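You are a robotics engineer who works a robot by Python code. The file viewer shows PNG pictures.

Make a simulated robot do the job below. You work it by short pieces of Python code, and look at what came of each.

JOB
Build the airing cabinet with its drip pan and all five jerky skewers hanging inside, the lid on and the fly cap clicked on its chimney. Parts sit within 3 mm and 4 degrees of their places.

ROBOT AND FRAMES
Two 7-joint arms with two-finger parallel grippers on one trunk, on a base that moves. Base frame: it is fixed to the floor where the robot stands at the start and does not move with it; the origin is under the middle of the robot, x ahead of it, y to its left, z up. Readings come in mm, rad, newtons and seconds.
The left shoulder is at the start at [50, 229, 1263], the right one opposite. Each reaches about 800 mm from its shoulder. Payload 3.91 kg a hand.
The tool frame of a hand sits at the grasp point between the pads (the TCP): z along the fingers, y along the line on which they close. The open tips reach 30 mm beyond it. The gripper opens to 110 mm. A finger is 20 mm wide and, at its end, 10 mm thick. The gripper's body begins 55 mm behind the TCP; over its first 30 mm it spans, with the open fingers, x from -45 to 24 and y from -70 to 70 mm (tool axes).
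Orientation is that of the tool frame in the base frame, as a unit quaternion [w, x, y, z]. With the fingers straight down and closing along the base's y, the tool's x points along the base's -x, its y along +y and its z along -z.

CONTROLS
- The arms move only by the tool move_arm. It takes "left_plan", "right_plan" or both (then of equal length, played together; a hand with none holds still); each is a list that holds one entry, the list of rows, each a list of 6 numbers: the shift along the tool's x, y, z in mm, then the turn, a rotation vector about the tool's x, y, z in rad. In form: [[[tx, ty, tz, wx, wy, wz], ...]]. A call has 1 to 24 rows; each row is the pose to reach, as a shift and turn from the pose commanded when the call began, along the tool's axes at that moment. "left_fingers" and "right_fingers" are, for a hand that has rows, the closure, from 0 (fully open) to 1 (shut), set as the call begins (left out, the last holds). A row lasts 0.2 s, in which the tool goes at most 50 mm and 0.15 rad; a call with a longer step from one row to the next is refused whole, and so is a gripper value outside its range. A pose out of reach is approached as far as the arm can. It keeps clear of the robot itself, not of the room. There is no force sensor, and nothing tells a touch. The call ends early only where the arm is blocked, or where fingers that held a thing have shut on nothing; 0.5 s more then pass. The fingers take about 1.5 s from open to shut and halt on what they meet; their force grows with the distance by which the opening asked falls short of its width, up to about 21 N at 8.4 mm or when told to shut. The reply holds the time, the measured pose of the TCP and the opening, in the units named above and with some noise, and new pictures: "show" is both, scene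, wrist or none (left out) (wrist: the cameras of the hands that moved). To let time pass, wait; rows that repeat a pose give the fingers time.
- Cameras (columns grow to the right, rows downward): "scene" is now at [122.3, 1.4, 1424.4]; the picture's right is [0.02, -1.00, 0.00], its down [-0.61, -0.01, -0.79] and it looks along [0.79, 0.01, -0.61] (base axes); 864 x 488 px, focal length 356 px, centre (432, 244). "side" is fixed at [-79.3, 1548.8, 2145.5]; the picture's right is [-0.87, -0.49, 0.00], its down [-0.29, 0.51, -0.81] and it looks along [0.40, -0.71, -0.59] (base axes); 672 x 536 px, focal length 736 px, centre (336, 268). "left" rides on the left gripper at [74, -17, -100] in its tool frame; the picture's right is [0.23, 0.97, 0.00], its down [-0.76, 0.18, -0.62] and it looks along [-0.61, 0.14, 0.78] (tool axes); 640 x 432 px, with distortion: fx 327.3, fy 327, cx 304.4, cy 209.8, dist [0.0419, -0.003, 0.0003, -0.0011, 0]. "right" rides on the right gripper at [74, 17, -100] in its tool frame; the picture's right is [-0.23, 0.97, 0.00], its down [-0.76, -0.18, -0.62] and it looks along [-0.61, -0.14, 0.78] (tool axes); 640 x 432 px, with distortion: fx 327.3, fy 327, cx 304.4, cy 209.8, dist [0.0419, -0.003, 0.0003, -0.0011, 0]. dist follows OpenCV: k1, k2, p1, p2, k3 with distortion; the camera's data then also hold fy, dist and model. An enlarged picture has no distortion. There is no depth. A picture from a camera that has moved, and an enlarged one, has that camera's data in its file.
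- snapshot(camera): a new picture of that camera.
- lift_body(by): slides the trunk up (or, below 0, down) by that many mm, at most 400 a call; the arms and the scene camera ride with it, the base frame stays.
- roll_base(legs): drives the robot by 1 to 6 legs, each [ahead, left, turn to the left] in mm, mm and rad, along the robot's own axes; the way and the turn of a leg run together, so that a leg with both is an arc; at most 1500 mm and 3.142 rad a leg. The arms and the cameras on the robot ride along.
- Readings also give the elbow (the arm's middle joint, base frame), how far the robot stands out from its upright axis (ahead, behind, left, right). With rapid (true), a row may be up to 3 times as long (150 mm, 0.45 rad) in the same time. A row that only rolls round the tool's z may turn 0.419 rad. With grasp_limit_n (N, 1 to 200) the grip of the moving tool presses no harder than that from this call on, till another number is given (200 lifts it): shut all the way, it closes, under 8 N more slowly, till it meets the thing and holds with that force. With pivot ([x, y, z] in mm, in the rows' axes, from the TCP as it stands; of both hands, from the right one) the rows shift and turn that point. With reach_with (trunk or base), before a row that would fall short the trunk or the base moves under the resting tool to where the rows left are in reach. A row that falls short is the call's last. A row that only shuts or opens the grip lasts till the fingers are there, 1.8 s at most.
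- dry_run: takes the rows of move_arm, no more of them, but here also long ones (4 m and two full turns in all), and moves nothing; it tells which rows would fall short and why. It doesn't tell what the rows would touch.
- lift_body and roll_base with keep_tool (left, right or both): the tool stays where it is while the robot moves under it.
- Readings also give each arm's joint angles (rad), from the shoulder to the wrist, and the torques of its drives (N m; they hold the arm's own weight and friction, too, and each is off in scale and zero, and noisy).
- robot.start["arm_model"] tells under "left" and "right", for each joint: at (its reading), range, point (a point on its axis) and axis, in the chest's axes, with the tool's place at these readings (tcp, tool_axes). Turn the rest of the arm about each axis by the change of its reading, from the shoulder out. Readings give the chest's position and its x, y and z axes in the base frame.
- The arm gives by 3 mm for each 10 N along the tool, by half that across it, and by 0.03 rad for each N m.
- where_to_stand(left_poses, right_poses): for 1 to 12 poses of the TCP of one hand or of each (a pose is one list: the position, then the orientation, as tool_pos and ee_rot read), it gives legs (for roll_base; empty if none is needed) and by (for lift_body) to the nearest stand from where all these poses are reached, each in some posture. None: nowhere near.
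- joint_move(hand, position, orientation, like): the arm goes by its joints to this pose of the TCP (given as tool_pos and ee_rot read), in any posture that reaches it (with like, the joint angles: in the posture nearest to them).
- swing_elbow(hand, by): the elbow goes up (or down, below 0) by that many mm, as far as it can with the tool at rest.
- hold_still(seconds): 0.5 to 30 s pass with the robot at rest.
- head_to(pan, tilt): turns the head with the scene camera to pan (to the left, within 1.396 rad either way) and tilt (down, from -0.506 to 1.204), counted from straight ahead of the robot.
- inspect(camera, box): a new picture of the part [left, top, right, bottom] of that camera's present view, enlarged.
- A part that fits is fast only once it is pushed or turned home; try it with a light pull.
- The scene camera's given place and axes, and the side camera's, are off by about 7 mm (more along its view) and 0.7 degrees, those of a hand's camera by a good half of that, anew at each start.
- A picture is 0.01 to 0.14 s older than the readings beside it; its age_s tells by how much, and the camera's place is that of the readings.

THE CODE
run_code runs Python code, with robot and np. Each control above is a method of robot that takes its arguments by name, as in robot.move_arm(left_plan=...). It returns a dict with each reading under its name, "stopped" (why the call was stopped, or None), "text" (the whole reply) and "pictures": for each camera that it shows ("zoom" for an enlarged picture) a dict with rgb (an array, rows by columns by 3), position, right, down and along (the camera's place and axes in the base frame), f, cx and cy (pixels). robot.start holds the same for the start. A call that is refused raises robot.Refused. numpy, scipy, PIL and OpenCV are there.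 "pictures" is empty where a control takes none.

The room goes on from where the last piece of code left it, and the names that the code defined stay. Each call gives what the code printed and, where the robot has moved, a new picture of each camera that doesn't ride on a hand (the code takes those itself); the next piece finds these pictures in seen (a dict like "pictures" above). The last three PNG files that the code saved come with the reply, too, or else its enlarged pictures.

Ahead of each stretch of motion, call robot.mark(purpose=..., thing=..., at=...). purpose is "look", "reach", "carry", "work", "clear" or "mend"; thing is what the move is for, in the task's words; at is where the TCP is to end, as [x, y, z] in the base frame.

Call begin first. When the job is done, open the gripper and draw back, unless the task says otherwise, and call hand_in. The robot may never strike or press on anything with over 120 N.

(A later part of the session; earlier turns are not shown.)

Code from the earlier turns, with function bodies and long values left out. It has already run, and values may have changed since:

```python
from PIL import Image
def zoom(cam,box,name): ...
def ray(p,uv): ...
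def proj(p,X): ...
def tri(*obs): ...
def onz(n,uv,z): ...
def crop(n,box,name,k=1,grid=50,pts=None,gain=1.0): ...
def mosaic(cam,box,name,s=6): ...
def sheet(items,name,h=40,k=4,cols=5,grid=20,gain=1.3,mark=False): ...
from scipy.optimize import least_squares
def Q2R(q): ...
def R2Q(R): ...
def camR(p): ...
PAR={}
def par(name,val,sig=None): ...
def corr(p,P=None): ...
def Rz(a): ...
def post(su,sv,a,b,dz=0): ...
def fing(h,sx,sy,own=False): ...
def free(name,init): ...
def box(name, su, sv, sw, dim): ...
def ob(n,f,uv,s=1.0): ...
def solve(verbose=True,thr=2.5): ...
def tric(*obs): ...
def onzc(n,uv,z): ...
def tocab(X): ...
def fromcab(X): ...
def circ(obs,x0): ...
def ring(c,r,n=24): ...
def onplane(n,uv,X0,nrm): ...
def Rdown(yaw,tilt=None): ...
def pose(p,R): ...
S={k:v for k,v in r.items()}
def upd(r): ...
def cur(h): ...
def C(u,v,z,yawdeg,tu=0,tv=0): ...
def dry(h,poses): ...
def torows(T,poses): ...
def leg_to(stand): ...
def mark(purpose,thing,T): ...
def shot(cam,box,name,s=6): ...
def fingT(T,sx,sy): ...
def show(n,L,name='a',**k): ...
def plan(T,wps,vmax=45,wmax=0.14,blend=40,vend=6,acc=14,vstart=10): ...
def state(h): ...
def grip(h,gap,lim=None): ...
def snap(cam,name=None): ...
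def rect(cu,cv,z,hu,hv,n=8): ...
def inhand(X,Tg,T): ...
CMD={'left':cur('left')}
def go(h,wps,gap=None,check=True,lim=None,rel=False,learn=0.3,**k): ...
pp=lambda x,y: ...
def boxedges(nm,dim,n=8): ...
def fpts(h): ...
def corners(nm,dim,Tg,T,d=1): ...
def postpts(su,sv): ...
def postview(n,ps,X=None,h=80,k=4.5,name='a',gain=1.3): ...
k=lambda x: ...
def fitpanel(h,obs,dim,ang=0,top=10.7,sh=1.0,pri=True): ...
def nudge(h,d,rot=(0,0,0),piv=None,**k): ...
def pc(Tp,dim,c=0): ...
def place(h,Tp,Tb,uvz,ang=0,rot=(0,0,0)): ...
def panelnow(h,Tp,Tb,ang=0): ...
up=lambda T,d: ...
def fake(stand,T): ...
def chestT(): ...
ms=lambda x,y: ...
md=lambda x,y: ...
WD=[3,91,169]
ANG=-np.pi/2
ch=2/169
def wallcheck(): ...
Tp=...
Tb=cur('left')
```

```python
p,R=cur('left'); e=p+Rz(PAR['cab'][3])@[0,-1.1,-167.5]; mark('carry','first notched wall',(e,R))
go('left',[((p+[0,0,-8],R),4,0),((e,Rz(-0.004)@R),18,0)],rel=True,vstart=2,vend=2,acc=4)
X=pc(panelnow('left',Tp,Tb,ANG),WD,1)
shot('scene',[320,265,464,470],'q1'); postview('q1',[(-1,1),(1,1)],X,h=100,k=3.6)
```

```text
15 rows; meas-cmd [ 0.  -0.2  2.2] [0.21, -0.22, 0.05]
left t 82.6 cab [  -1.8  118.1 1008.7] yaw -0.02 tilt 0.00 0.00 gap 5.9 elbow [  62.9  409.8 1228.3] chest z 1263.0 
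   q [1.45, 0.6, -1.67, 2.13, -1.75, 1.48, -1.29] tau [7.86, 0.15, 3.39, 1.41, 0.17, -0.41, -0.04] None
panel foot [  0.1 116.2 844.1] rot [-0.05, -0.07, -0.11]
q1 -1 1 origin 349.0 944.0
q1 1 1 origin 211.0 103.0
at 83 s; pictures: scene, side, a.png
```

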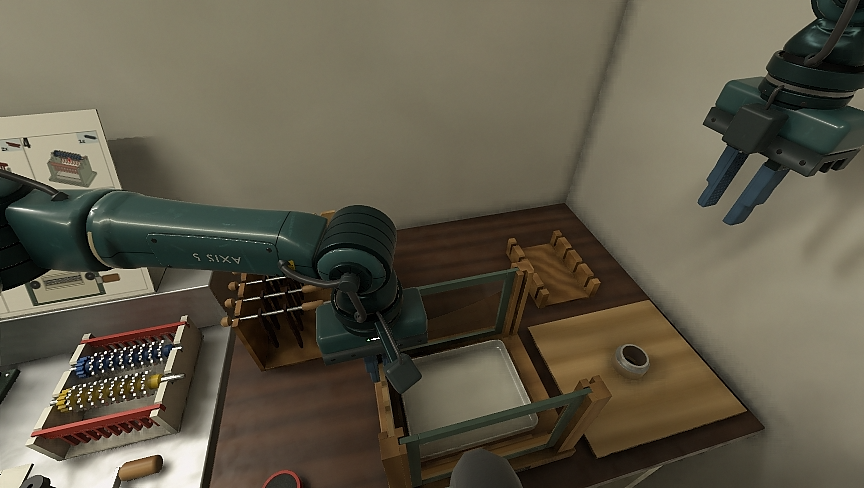

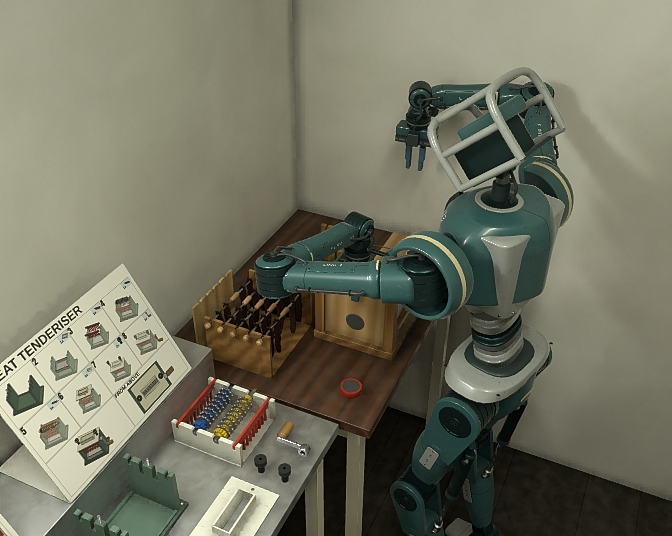

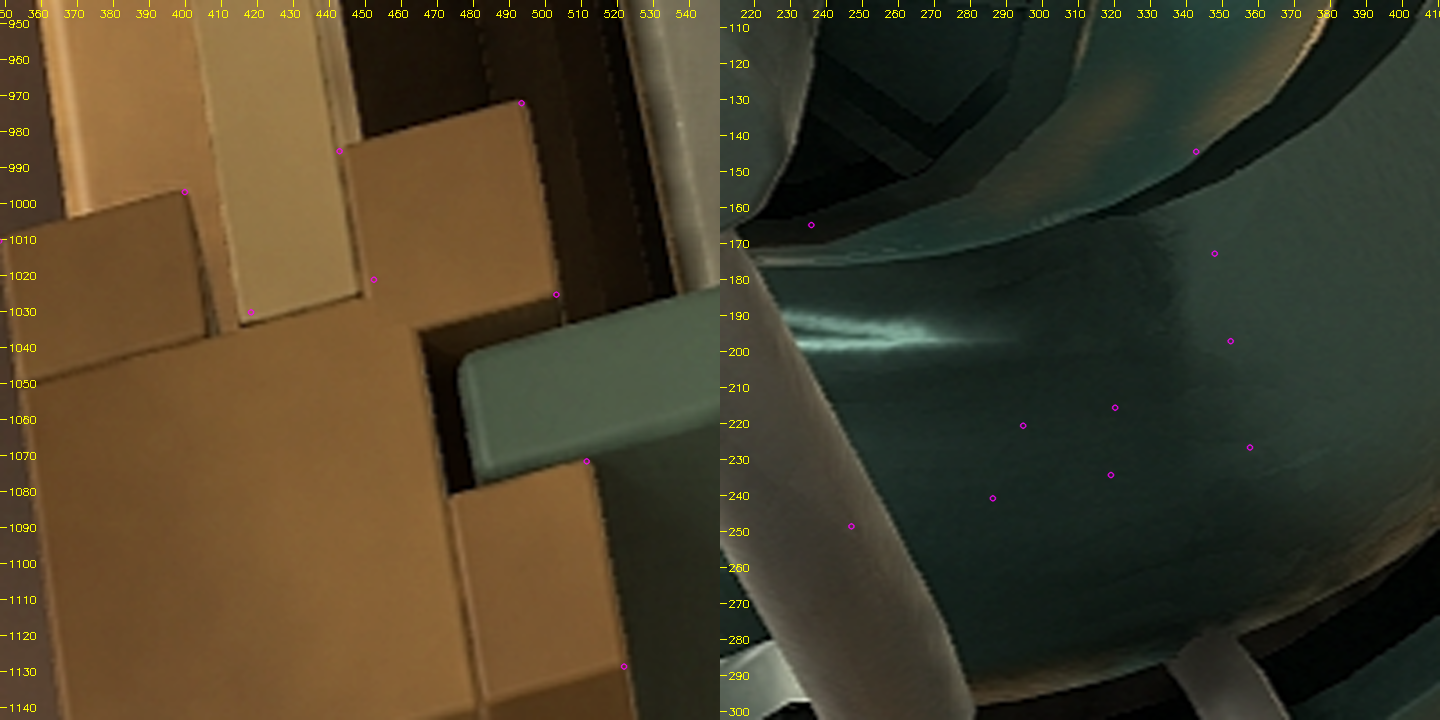

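```python
mark('clear','first notched wall',C(0,118,1080,0))
r=upd(robot.move_arm(left_plan=[[[0]*6]],left_fingers=1-24/110,right_plan=[[[0]*6]],right_fingers=0.0))
w=tocab(PAR['w2'][:3]); G=C(w[0],w[1],986,90); mark('reach','second notched wall',G)
go('left',[(up(CMD['left'],78),45,25),(up(G,85),45,35),(up(G,10),25,0),(G,5,0)],vend=2)
grip('left',0); Tg=cur('left')
assert 3<S['left_finger_gap']<8
dR=Tg[1]@G[1].T; l=G[1].T@(PAR['w2'][:3]-[0,0,169]-Tg[0]); l[1]=0
Tp=(Tg[0]+Tg[1]@l,dR@Rz(PAR['w2'][3])); Tb=Tg
F=place('left',Tp,Tb,[0,-117.9,1019],ANG); mark('carry','second notched wall',place('left',Tp,Tb,[0,-117.9,843],ANG))
go('left',[(up(CMD['left'],228),45,25),(up(F,30),45,15),(up(F,9),20,0),(F,3.5,0)],vstart=6,vend=1.5)
T=panelnow('left',Tp,Tb,ANG); X=pc(T,WD,ch); Xt=pc(T,WD,1)
shot('scene',[470,240,640,420],'q1'); shot('right',[200,170,470,290],'h6',s=5)
postview('q1',[(-1,-1),(1,-1)],X,h=80,k=4.5); postview('h6',[(-1,-1),(1,-1)],X,h=100,k=3.6,name='b')
print(proj(corr('q1'),X),proj(corr('h6'),X))
```

```text
20 rows; meas-cmd [ 0.6  0.8 -0.8] [0.01, 0.16, 0.11]
left t 88.3 cab [350.1 250.  985.2] yaw 90.11 tilt 0.01 0.16 gap 23.9 elbow [  67.7  345.4 1216.5] chest z 1262.9 
   q [1.42, 0.39, -1.55, 0.48, -1.6, 1.43, -1.17] tau [16.02, 1.03, 2.93, 0.15, 0.03, -0.02, -0.04] None
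left t 89.1 cab [350.1 250.  985.1] yaw 90.11 tilt 0.01 0.16 gap 5.9 elbow [  69.8  343.5 1217.8] chest z 1262.9 
   q [1.42, 0.39, -1.56, 0.48, -1.6, 1.43, -1.17] tau [16.89, 1.39, 2.54, 0.27, 0.06, 0.05, 0.02] None
22 rows; meas-cmd [ 1.5 -0.3 -2.4] [-0.11, 0.0, -0.02]
left t 94.0 cab [   2.2 -118.2 1180.7] yaw -0.02 tilt -0.11 0.00 gap 5.9 elbow [  21.6  177.9 1325.9] chest z 1264.3 
   q [1.75, -0.18, -1.44, 1.2, -1.44, 1.73, -1.44] tau [12.58, 1.86, 5.21, -0.92, 0.05, 0.01, -0.01] None
panel foot [   1.4 -118.5 1016.6] rot [-0.11, 0.0, -0.02]
q1 -1 -1 origin 648.0 799.0
q1 1 -1 origin 228.0 101.0
h6 -1 -1 origin 1016.0 159.0
h6 1 -1 origin 173.0 267.0
[[318.5 173.9]
 [723.4 841.3]
 [340.4 169.6]
 [751.  834. ]] [[ 278.8  377.6]
 [1097.6  274. ]
 [ 271.7  358.8]
 [1098.6  252.9]]
at 94 s; pictures: scene, side, a.png, b.png
```

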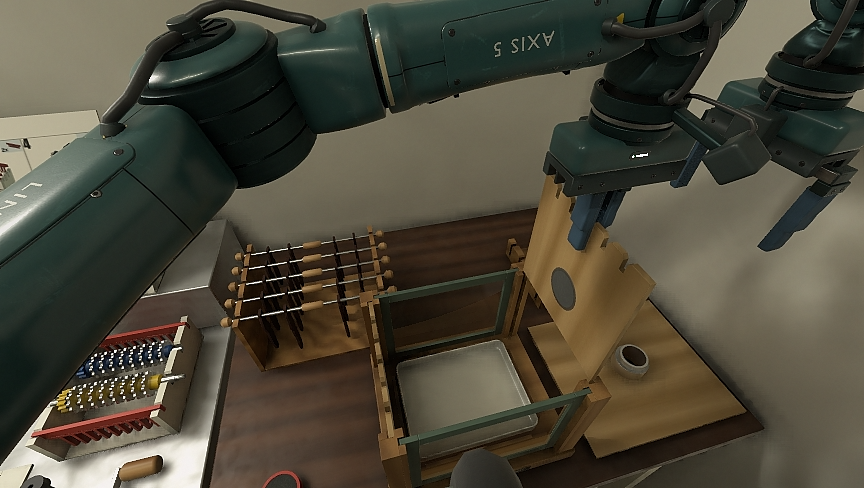

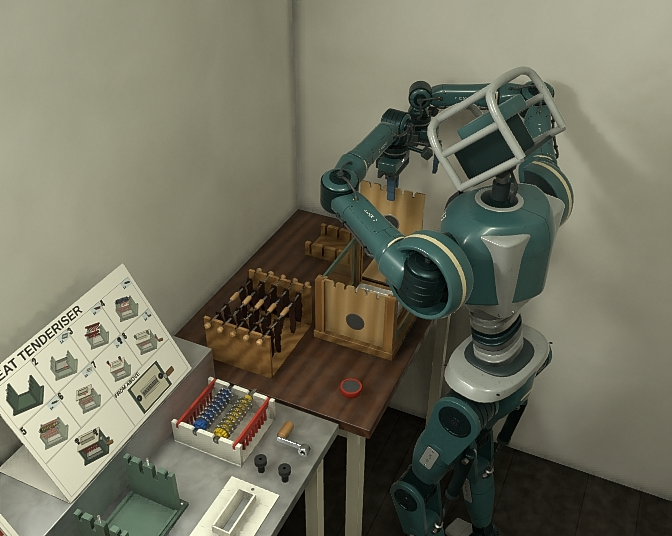

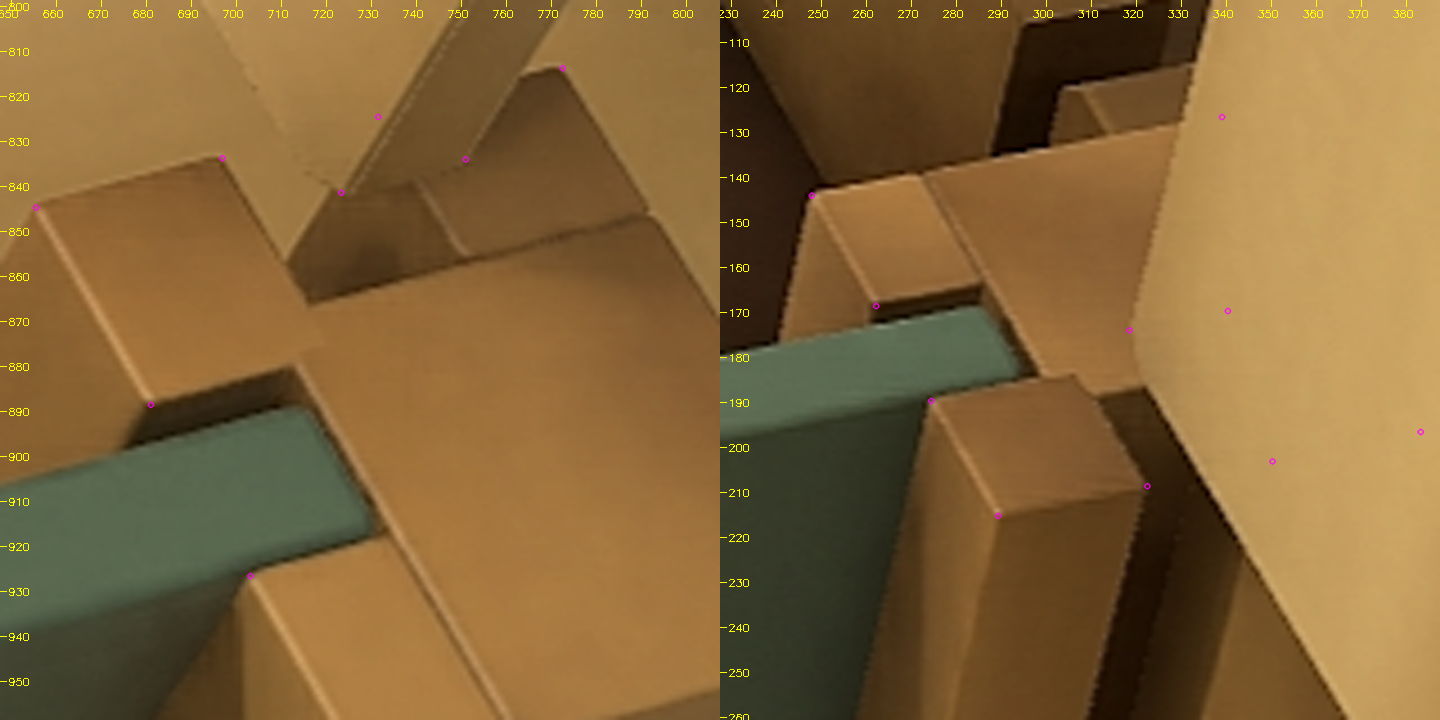

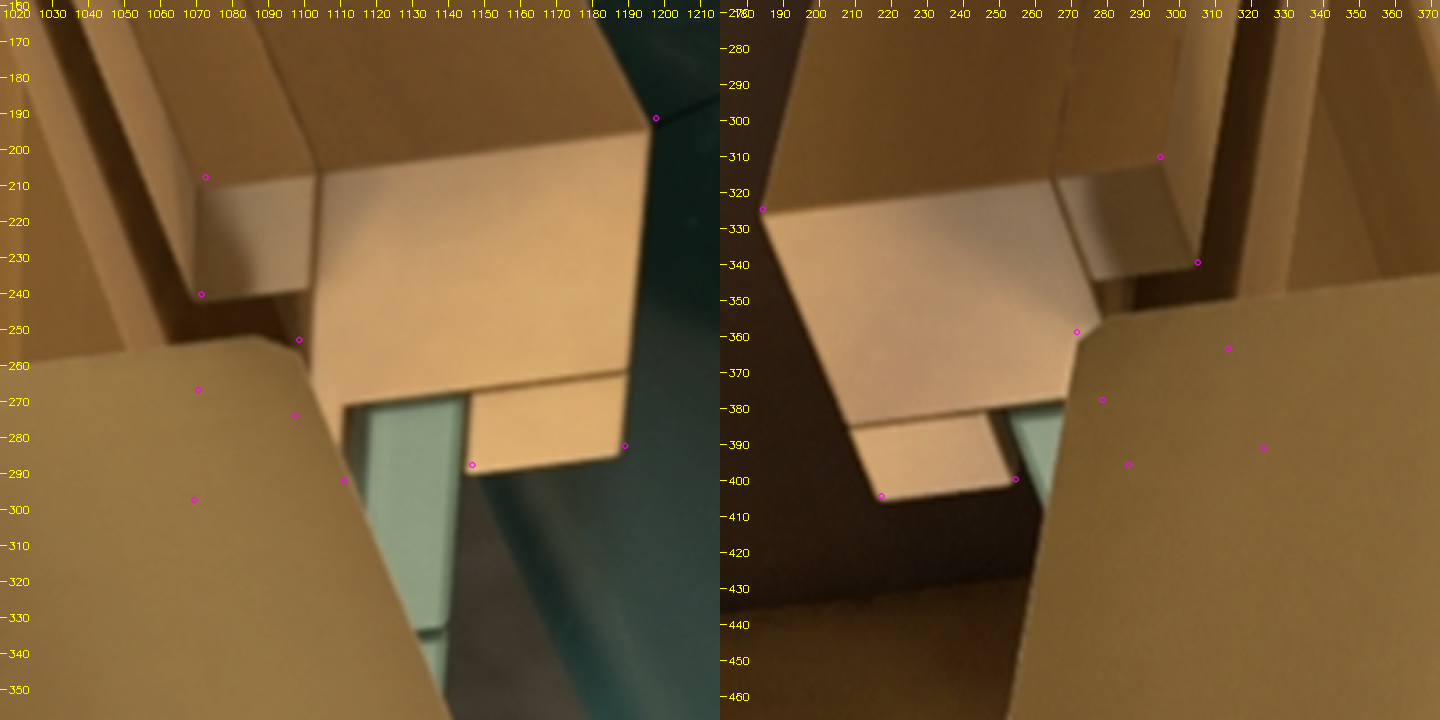

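```python
OFF={('q1',-1):(0,-.5),('q1',1):(-.2,-.7),('h6',-1):(-2,2.4),('h6',1):(-.3,1.7)}
def foot(obs):
    def res(x):
        r=[]
        for n,e,low,uv in obs:
            v=x[1 if e<0 else 2]; z=x[3 if e<0 else 4]
            X=fromcab([x[0]+e*(89 if low else 91),v+(3 if n=='q1' else -3),z+(0 if low else 2)])
            r+=list(proj(corr(n),X)[0]+OFF[n,e]-uv)
        return r
    s=least_squares(res,[0,-118,-118,1016,1016]); print('u,vf,vb,zf,zb',s.x.round(2).tolist(),s.fun); return s.x
x=foot([('q1',-1,0,(723.5,842)),('q1',1,0,(319,172)),('h6',-1,0,(1099.3,256)),('h6',1,0,(271.7,361)),('h6',-1,1,(1087,251.5)),('h6',1,1,(279.5,355)),('q1',1,1,(320.5,182)),('q1',-1,1,(715,837))])
def wallcheck2():
    shot('scene',[470,240,640,420],'q1'); shot('right',[200,170,470,290],'h6',s=5)
    postview('q1',[(-1,-1),(1,-1)],None,h=80,k=4.5); postview('h6',[(-1,-1),(1,-1)],None,h=80,k=4.5,name='b')
nudge('left',[-0.6*x[0],0.5*(-117.93-x[1:3].mean()),-1.2],vend=0.6,vstart=0.6,acc=0.2)
wallcheck2()
```

```text
u,vf,vb,zf,zb [1.21, -118.36, -118.65, 1016.79, 1017.21] [ 0.3 -0.5  0.6 -0.  -1.3  0.3  0.2  1.1 -1.1  0.   2.  -0.2  1.1  1.  -0.1 -0.2]
3 rows; meas-cmd [-0.2 -0.3  0.1] [-0.08, 0.0, -0.01]
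left t 94.8 cab [   0.3 -118.  1181.3] yaw -0.02 tilt -0.11 0.00 gap 5.9 elbow [  22.4  177.  1321.7] chest z 1264.3 
   q [1.75, -0.18, -1.44, 1.2, -1.44, 1.73, -1.43] tau [12.92, 2.14, 5.25, -0.59, -0.02, -0.02, 0.04] None
q1 -1 -1 origin 647.0 799.0
q1 1 -1 origin 228.0 101.0
h6 -1 -1 origin 1036.0 179.0
h6 1 -1 origin 192.0 287.0
at 95 s; pictures: scene, side, a.png, b.png
```

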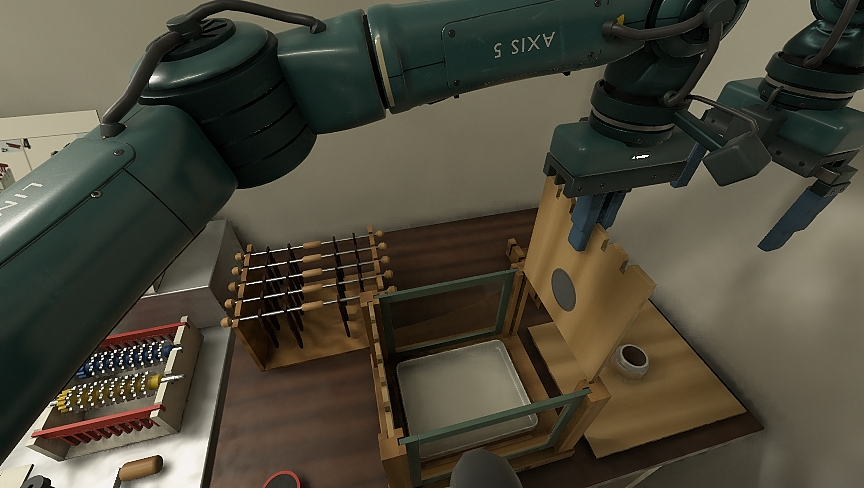

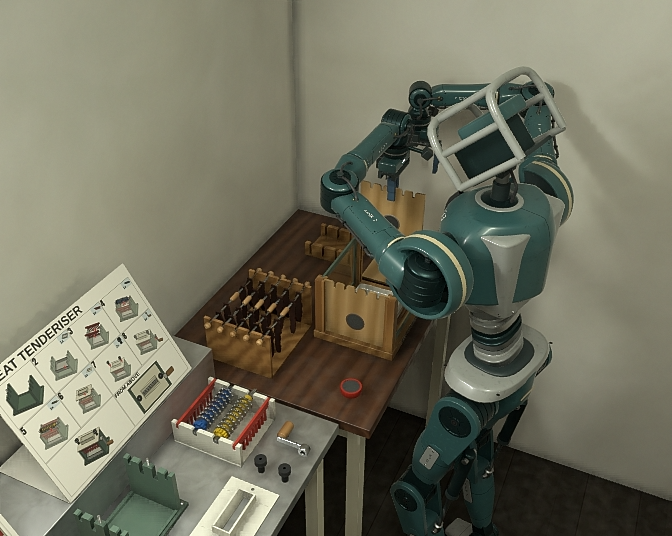

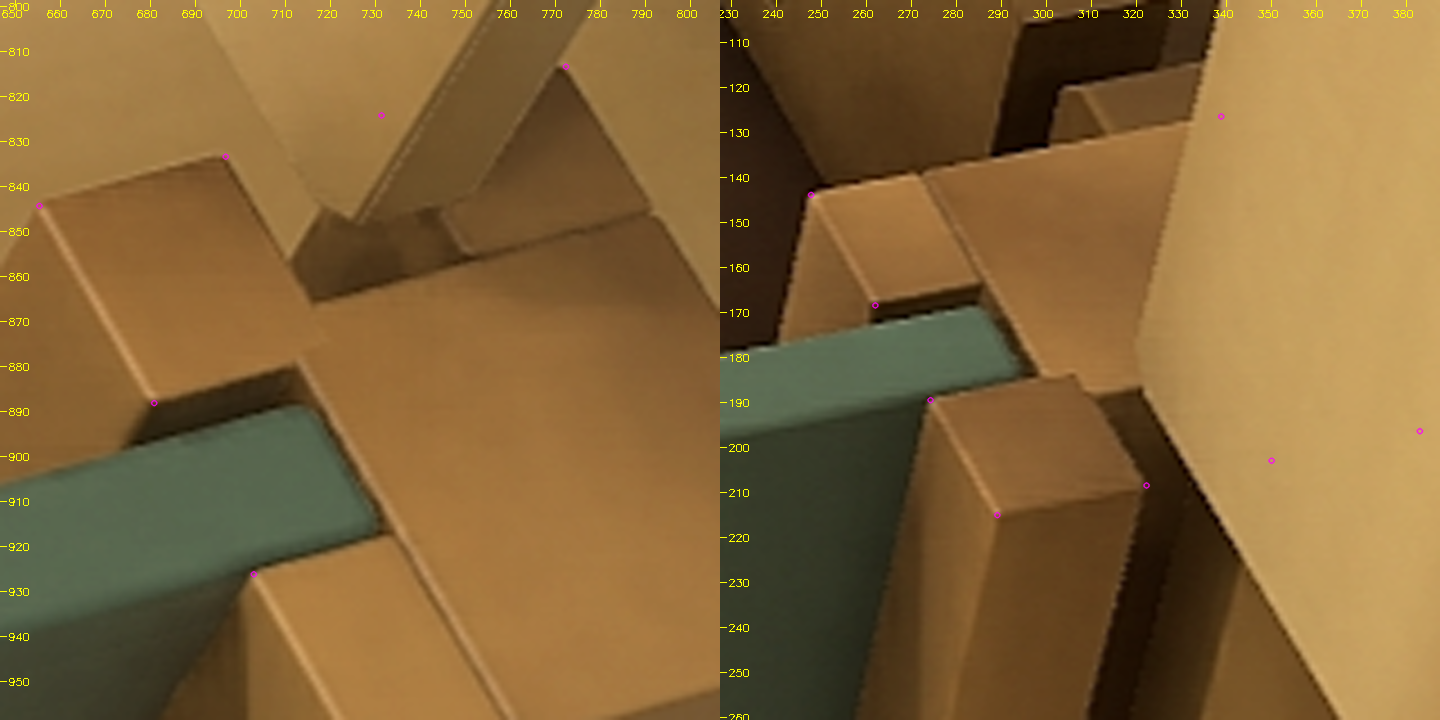

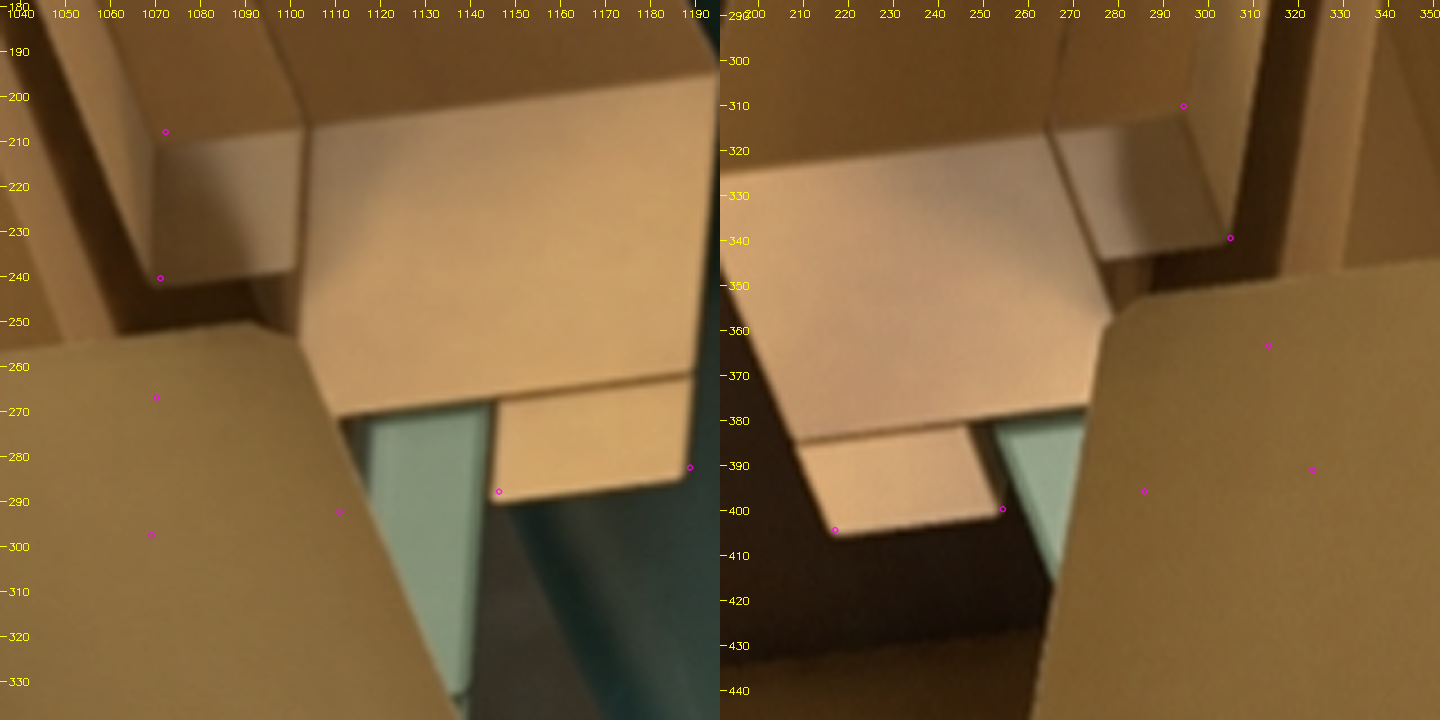

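```python
x=foot([('q1',-1,0,(726.5,848)),('q1',1,0,(319.7,176)),('h6',-1,0,(1101.5,253.5)),('h6',1,0,(276.7,359)),('h6',-1,1,(1091,249.7)),('h6',1,1,(285,352.5)),('q1',1,1,(321.3,186)),('q1',-1,1,(717.5,843.5))])
nudge('left',[-0.3*x[0],0.7*(-117.93-x[1:3].mean()),-1.8],vend=0.6,vstart=0.6,acc=0.2)
wallcheck2()
```

```text
u,vf,vb,zf,zb [0.17, -118.45, -118.54, 1016.23, 1016.63] [-0.4 -0.6  0.7  0.4  0.5  0.3 -0.2  1.  -1.1 -0.7  1.1  0.3  1.1  1.4 -0.3 -0.8]
3 rows; meas-cmd [-0.4  0.  -0.5] [-0.07, 0.0, -0.01]
left t 95.5 cab [   0.  -117.3 1178.9] yaw -0.02 tilt -0.11 0.00 gap 5.9 elbow [  22.5  180.3 1319.5] chest z 1264.3 
   q [1.75, -0.18, -1.44, 1.21, -1.44, 1.72, -1.43] tau [12.64, 2.43, 5.68, -0.49, 0.07, 0.04, -0.04] None
q1 -1 -1 origin 647.0 799.0
q1 1 -1 origin 228.0 101.0
h6 -1 -1 origin 1036.0 179.0
h6 1 -1 origin 192.0 287.0
at 96 s; pictures: scene, side, a.png, b.png
```

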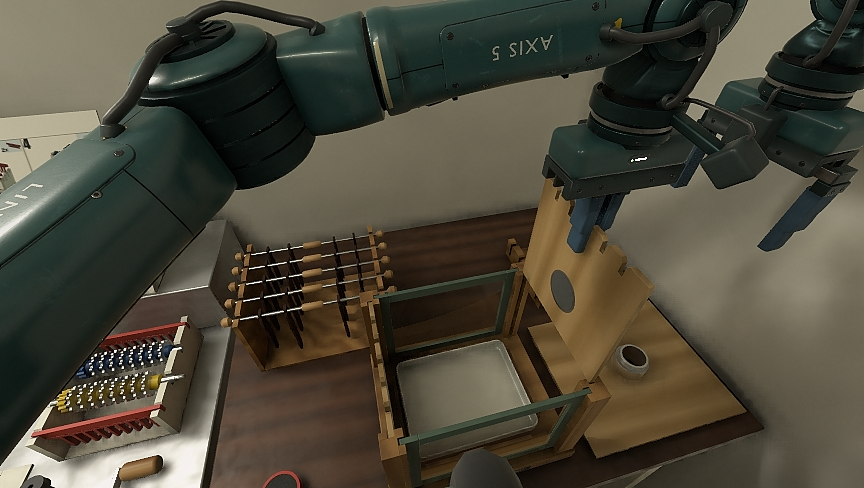

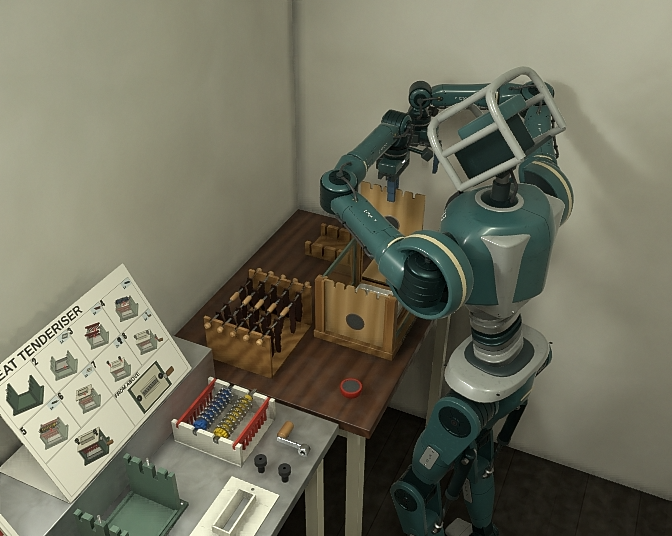

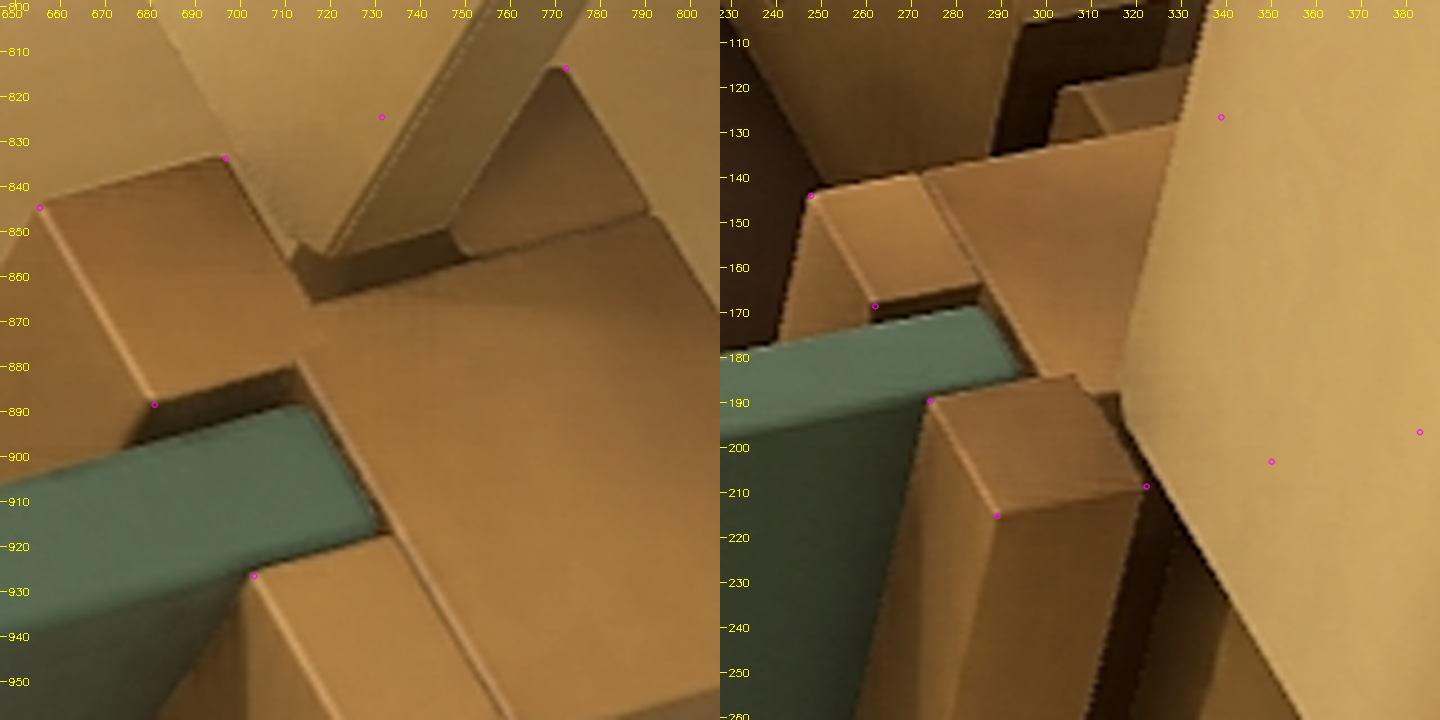

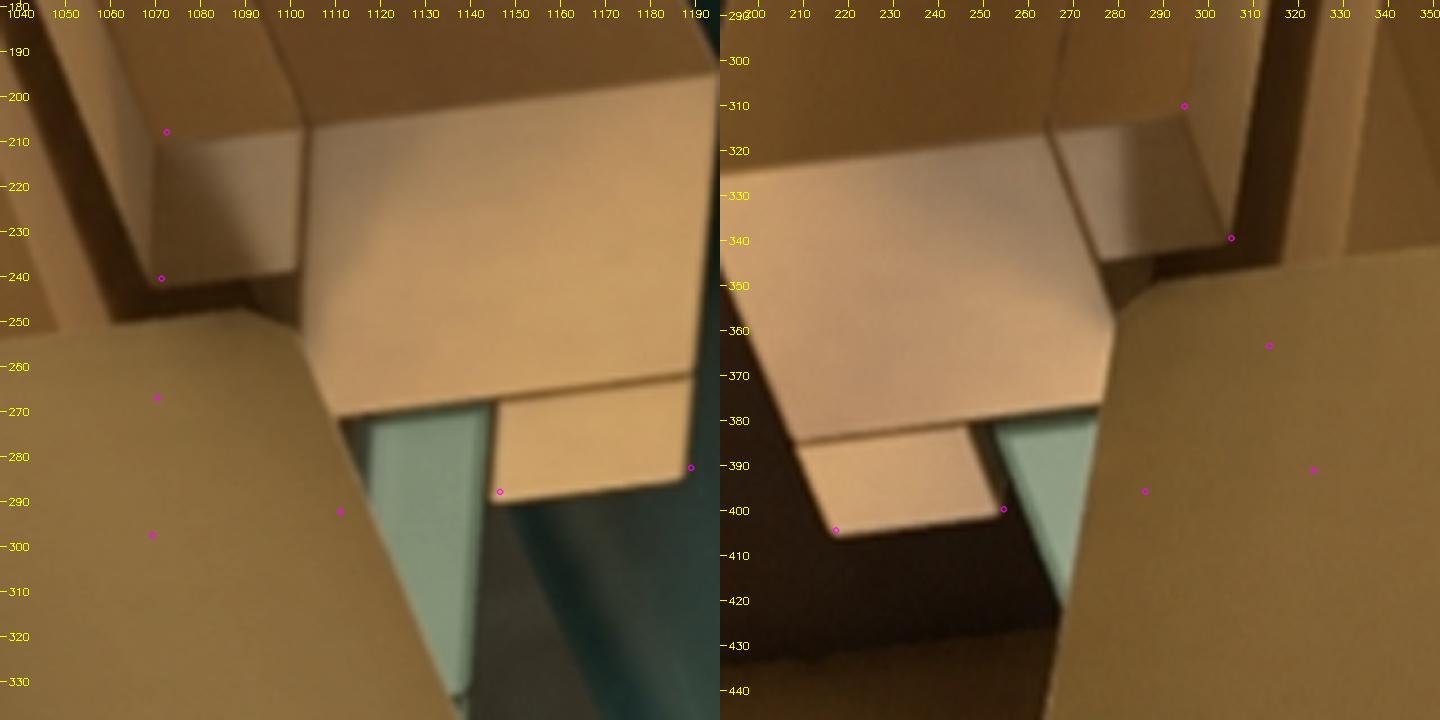

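```python
nudge('left',[0,0,-5],vend=2.5,vstart=0.7,acc=0.4)
wallcheck2()
```

```text
4 rows; meas-cmd [-1.5  0.2 -0.2] [-0.07, -0.11, -0.01]
left t 96.6 cab [  -1.1 -117.1 1174.2] yaw -0.02 tilt -0.12 -0.11 gap 5.9 elbow [  25.4  180.9 1318.4] chest z 1264.3 
   q [1.74, -0.17, -1.44, 1.22, -1.45, 1.72, -1.42] tau [12.56, 2.85, 5.31, -0.63, 0.12, 0.04, 0.03] None
q1 -1 -1 origin 647.0 799.0
q1 1 -1 origin 228.0 101.0
h6 -1 -1 origin 1036.0 179.0
h6 1 -1 origin 192.0 287.0
at 97 s; pictures: scene, side, a.png, b.png
```

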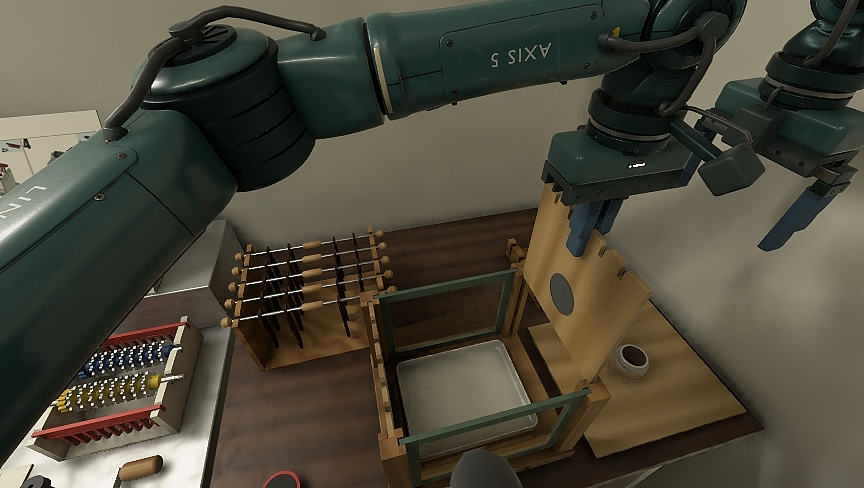

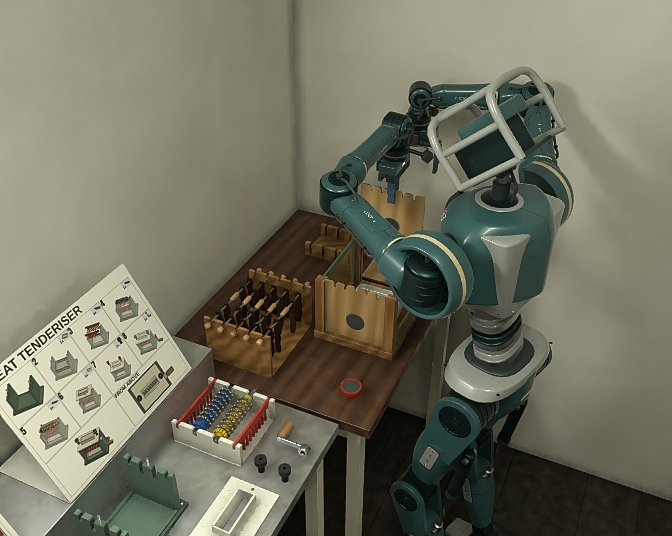

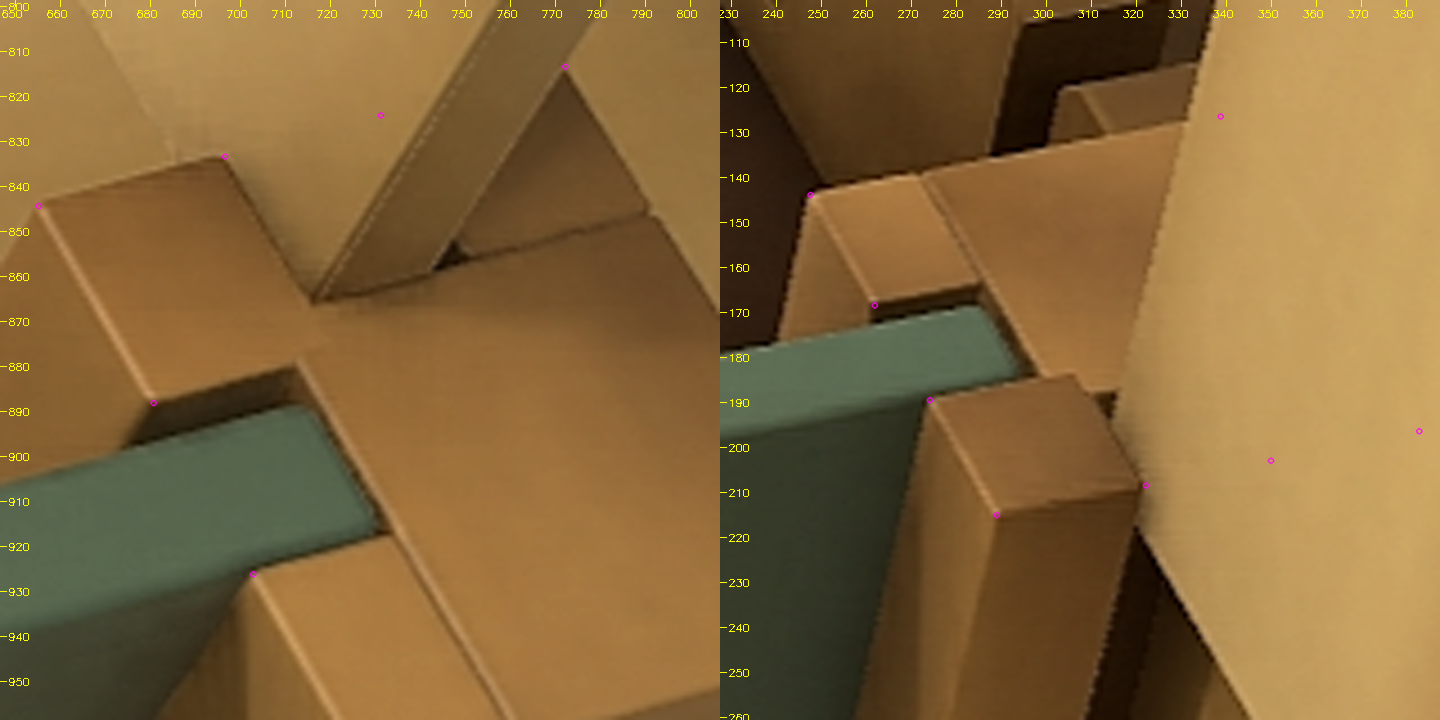

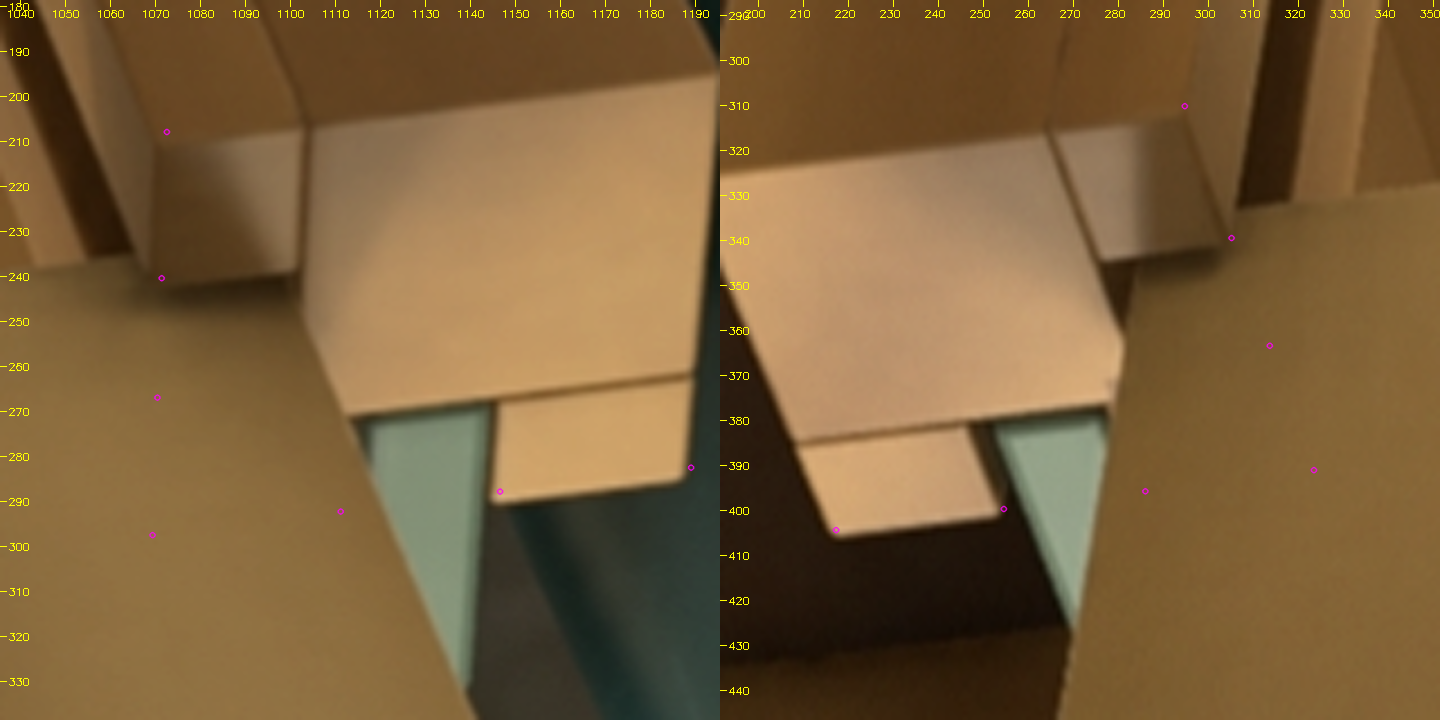

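```python
p,R=cur('left'); e=p+Rz(PAR['cab'][3])@[0.3,-0.4,-166.7]; mark('carry','second notched wall',(e,R))
go('left',[((p+[0,0,-8],R),4,0),((e,R),18,0)],rel=True,vstart=2,vend=2,acc=4)
shot('scene',[470,240,640,420],'q1'); postview('q1',[(-1,-1),(1,-1)],None,h=80,k=4.5)
```

```text
15 rows; meas-cmd [ 0.4 -0.6  1.1] [-0.17, 0.02, -0.01]
left t 99.9 cab [   0.6 -118.2 1008.8] yaw -0.02 tilt -0.23 0.01 gap 5.9 elbow [  29.1  180.4 1230. ] chest z 1264.4 
   q [1.47, -0.16, -1.67, 1.25, -1.64, 1.46, -1.41] tau [10.85, -0.05, 3.76, 0.56, 0.27, 0.51, -0.1] None
q1 -1 -1 origin 647.0 799.0
q1 1 -1 origin 228.0 101.0
at 100 s; pictures: scene, side, a.png
```

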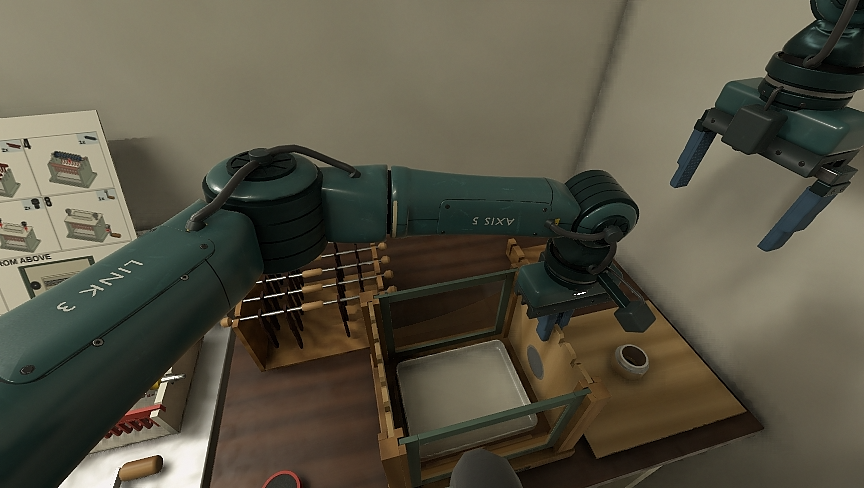

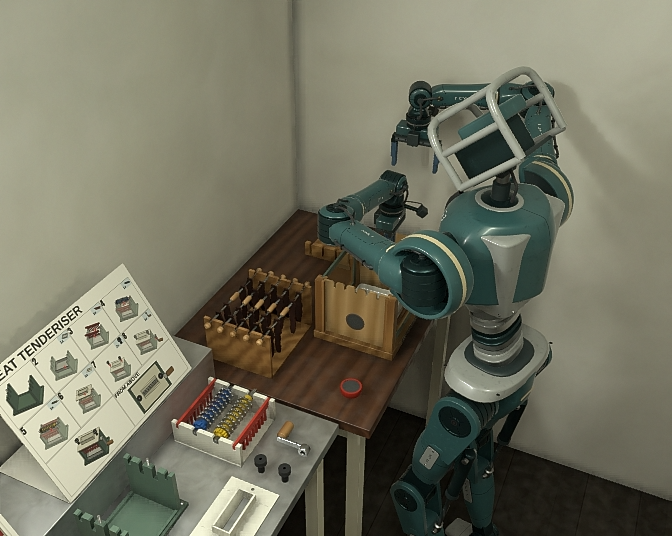

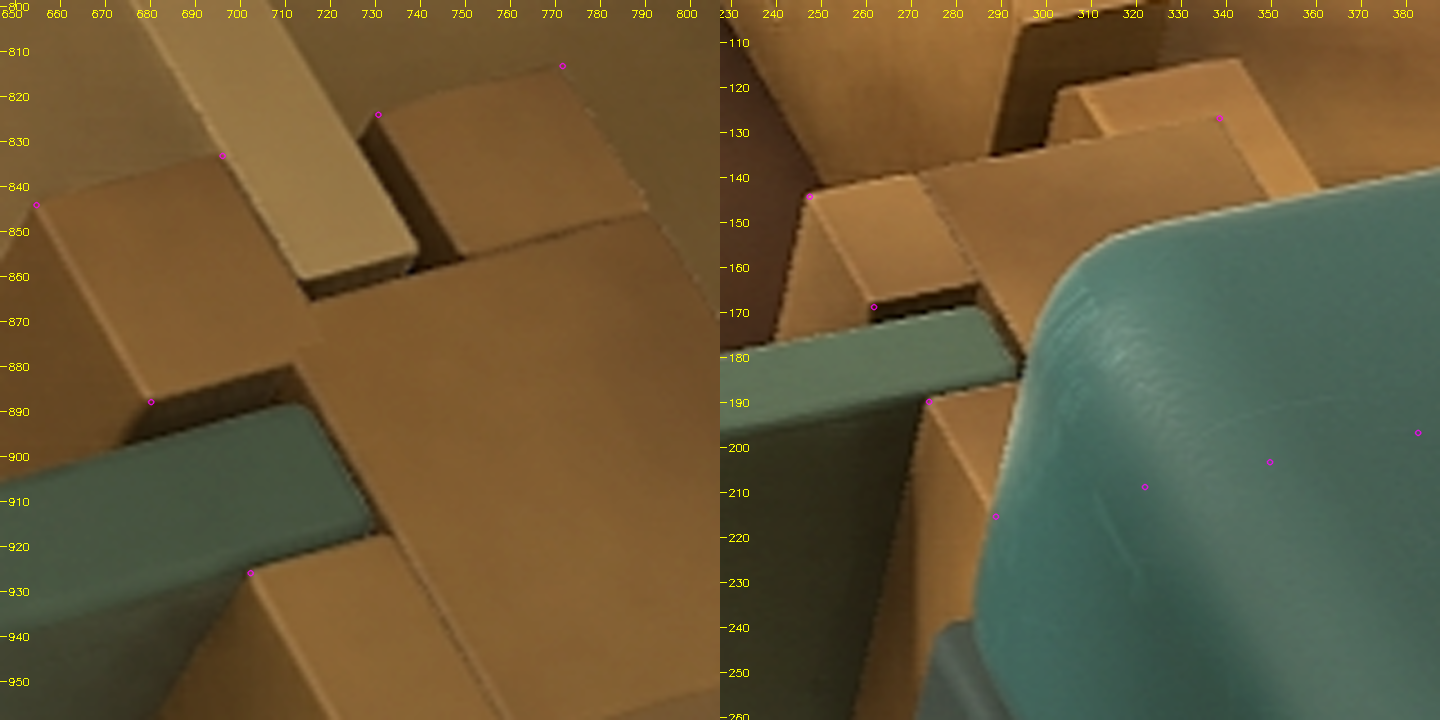

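```python
def skewer_fetch(i,prev,slot):
    mark('clear',prev,up(CMD['left'],70)); grip('left',21)
    s=tocab(PAR['sk%d'%i]); G=C(s[0],s[1],s[2]+21,90); mark('reach','jerky skewer',G)
    z0=CMD['left'][0][2]
    go('left',[(up(CMD['left'],1082-z0),45,25),(up(G,112),45,30),(up(G,8),25,0),(G,5,0)],vend=2)
    grip('left',0); Tg=cur('left')
    assert 8<S['left_finger_gap']<14
    l=G[1].T@(PAR['sk%d'%i]-Tg[0]); l[1]=0
    Tp=(Tg[0]+Tg[1]@l,Tg[1]@G[1].T@Rz(PAR['cab'][3]))
    F=place('left',Tp,Tg,[slot,0,1022]); mark('carry','jerky skewer',up(F,-23.5))
    go('left',[(up(CMD['left'],20),14,0),(up(CMD['left'],208),45,28),(up(F,134),45,22),(up(F,8),25,0),(F,4,0)],vstart=6,vend=2)
    return Tp,Tg
def skview(T,name='a'):
    shot('scene',[340,265,610,465],'q1')
    ims=[]
    for s in (1,-1):
        P=np.array([T[0]+T[1]@[0,s*v,0] for v in (130.3,100)]); c=proj(corr('q1'),T[0]+T[1]@[0,s*118,-6])[0].round()
        ims.append(crop('q1',[c[0]-110,c[1]-100,c[0]+110,c[1]+100],None,3.3,20,pts=proj(corr('q1'),P),gain=1.3))
    Image.fromarray(np.hstack(ims)).save(name+'.png')
Tp,Tb=skewer_fetch(0,'second notched wall',-60.3)
skview(panelnow('left',Tp,Tb))
```

```text
left t 100.4 cab [   0.2 -116.1 1006.8] yaw -0.02 tilt -0.11 0.12 gap 20.9 elbow [  28.4  183.1 1229.9] chest z 1264.2 
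   q [1.47, -0.16, -1.67, 1.25, -1.64, 1.46, -1.41] tau [12.92, 0.13, 5.32, 0.99, 0.02, -0.02, 0.0] None
20 rows; meas-cmd [0.7 0.8 0.1] [0.07, -0.25, -0.05]
left t 105.1 cab [160.5 211.  968.7] yaw 89.95 tilt 0.07 -0.25 gap 20.9 elbow [  36.3  479.  1225.7] chest z 1262.3 
   q [1.42, 0.83, -1.7, 1.71, -1.71, 1.35, -0.36] tau [11.31, 2.04, 6.17, 0.91, 0.09, -0.07, -0.06] None
left t 105.6 cab [160.6 210.9 968.7] yaw 89.95 tilt 0.07 -0.25 gap 11.0 elbow [  36.3  479.  1225.7] chest z 1262.3 
   q [1.42, 0.83, -1.7, 1.71, -1.71, 1.35, -0.36] tau [12.08, 1.69, 5.17, 0.63, 0.08, 0.03, -0.02] None
21 rows; meas-cmd [-0.7 -0.1  0. ] [0.07, -0.25, -0.05]
left t 110.3 cab [ -61.     0.8 1043.1] yaw 89.95 tilt 0.07 -0.25 gap 11.0 elbow [  64.7  266.2 1274.9] chest z 1262.8 
   q [1.62, 0.15, -1.71, 1.92, -1.57, 1.43, 0.5] tau [11.2, 0.97, 5.92, 0.25, -0.02, -0.05, -0.06] None
panel foot [ -60.9   -0.  1022. ] rot [0.07, -0.25, -0.05]
at 110 s; pictures: scene, side, a.png
```

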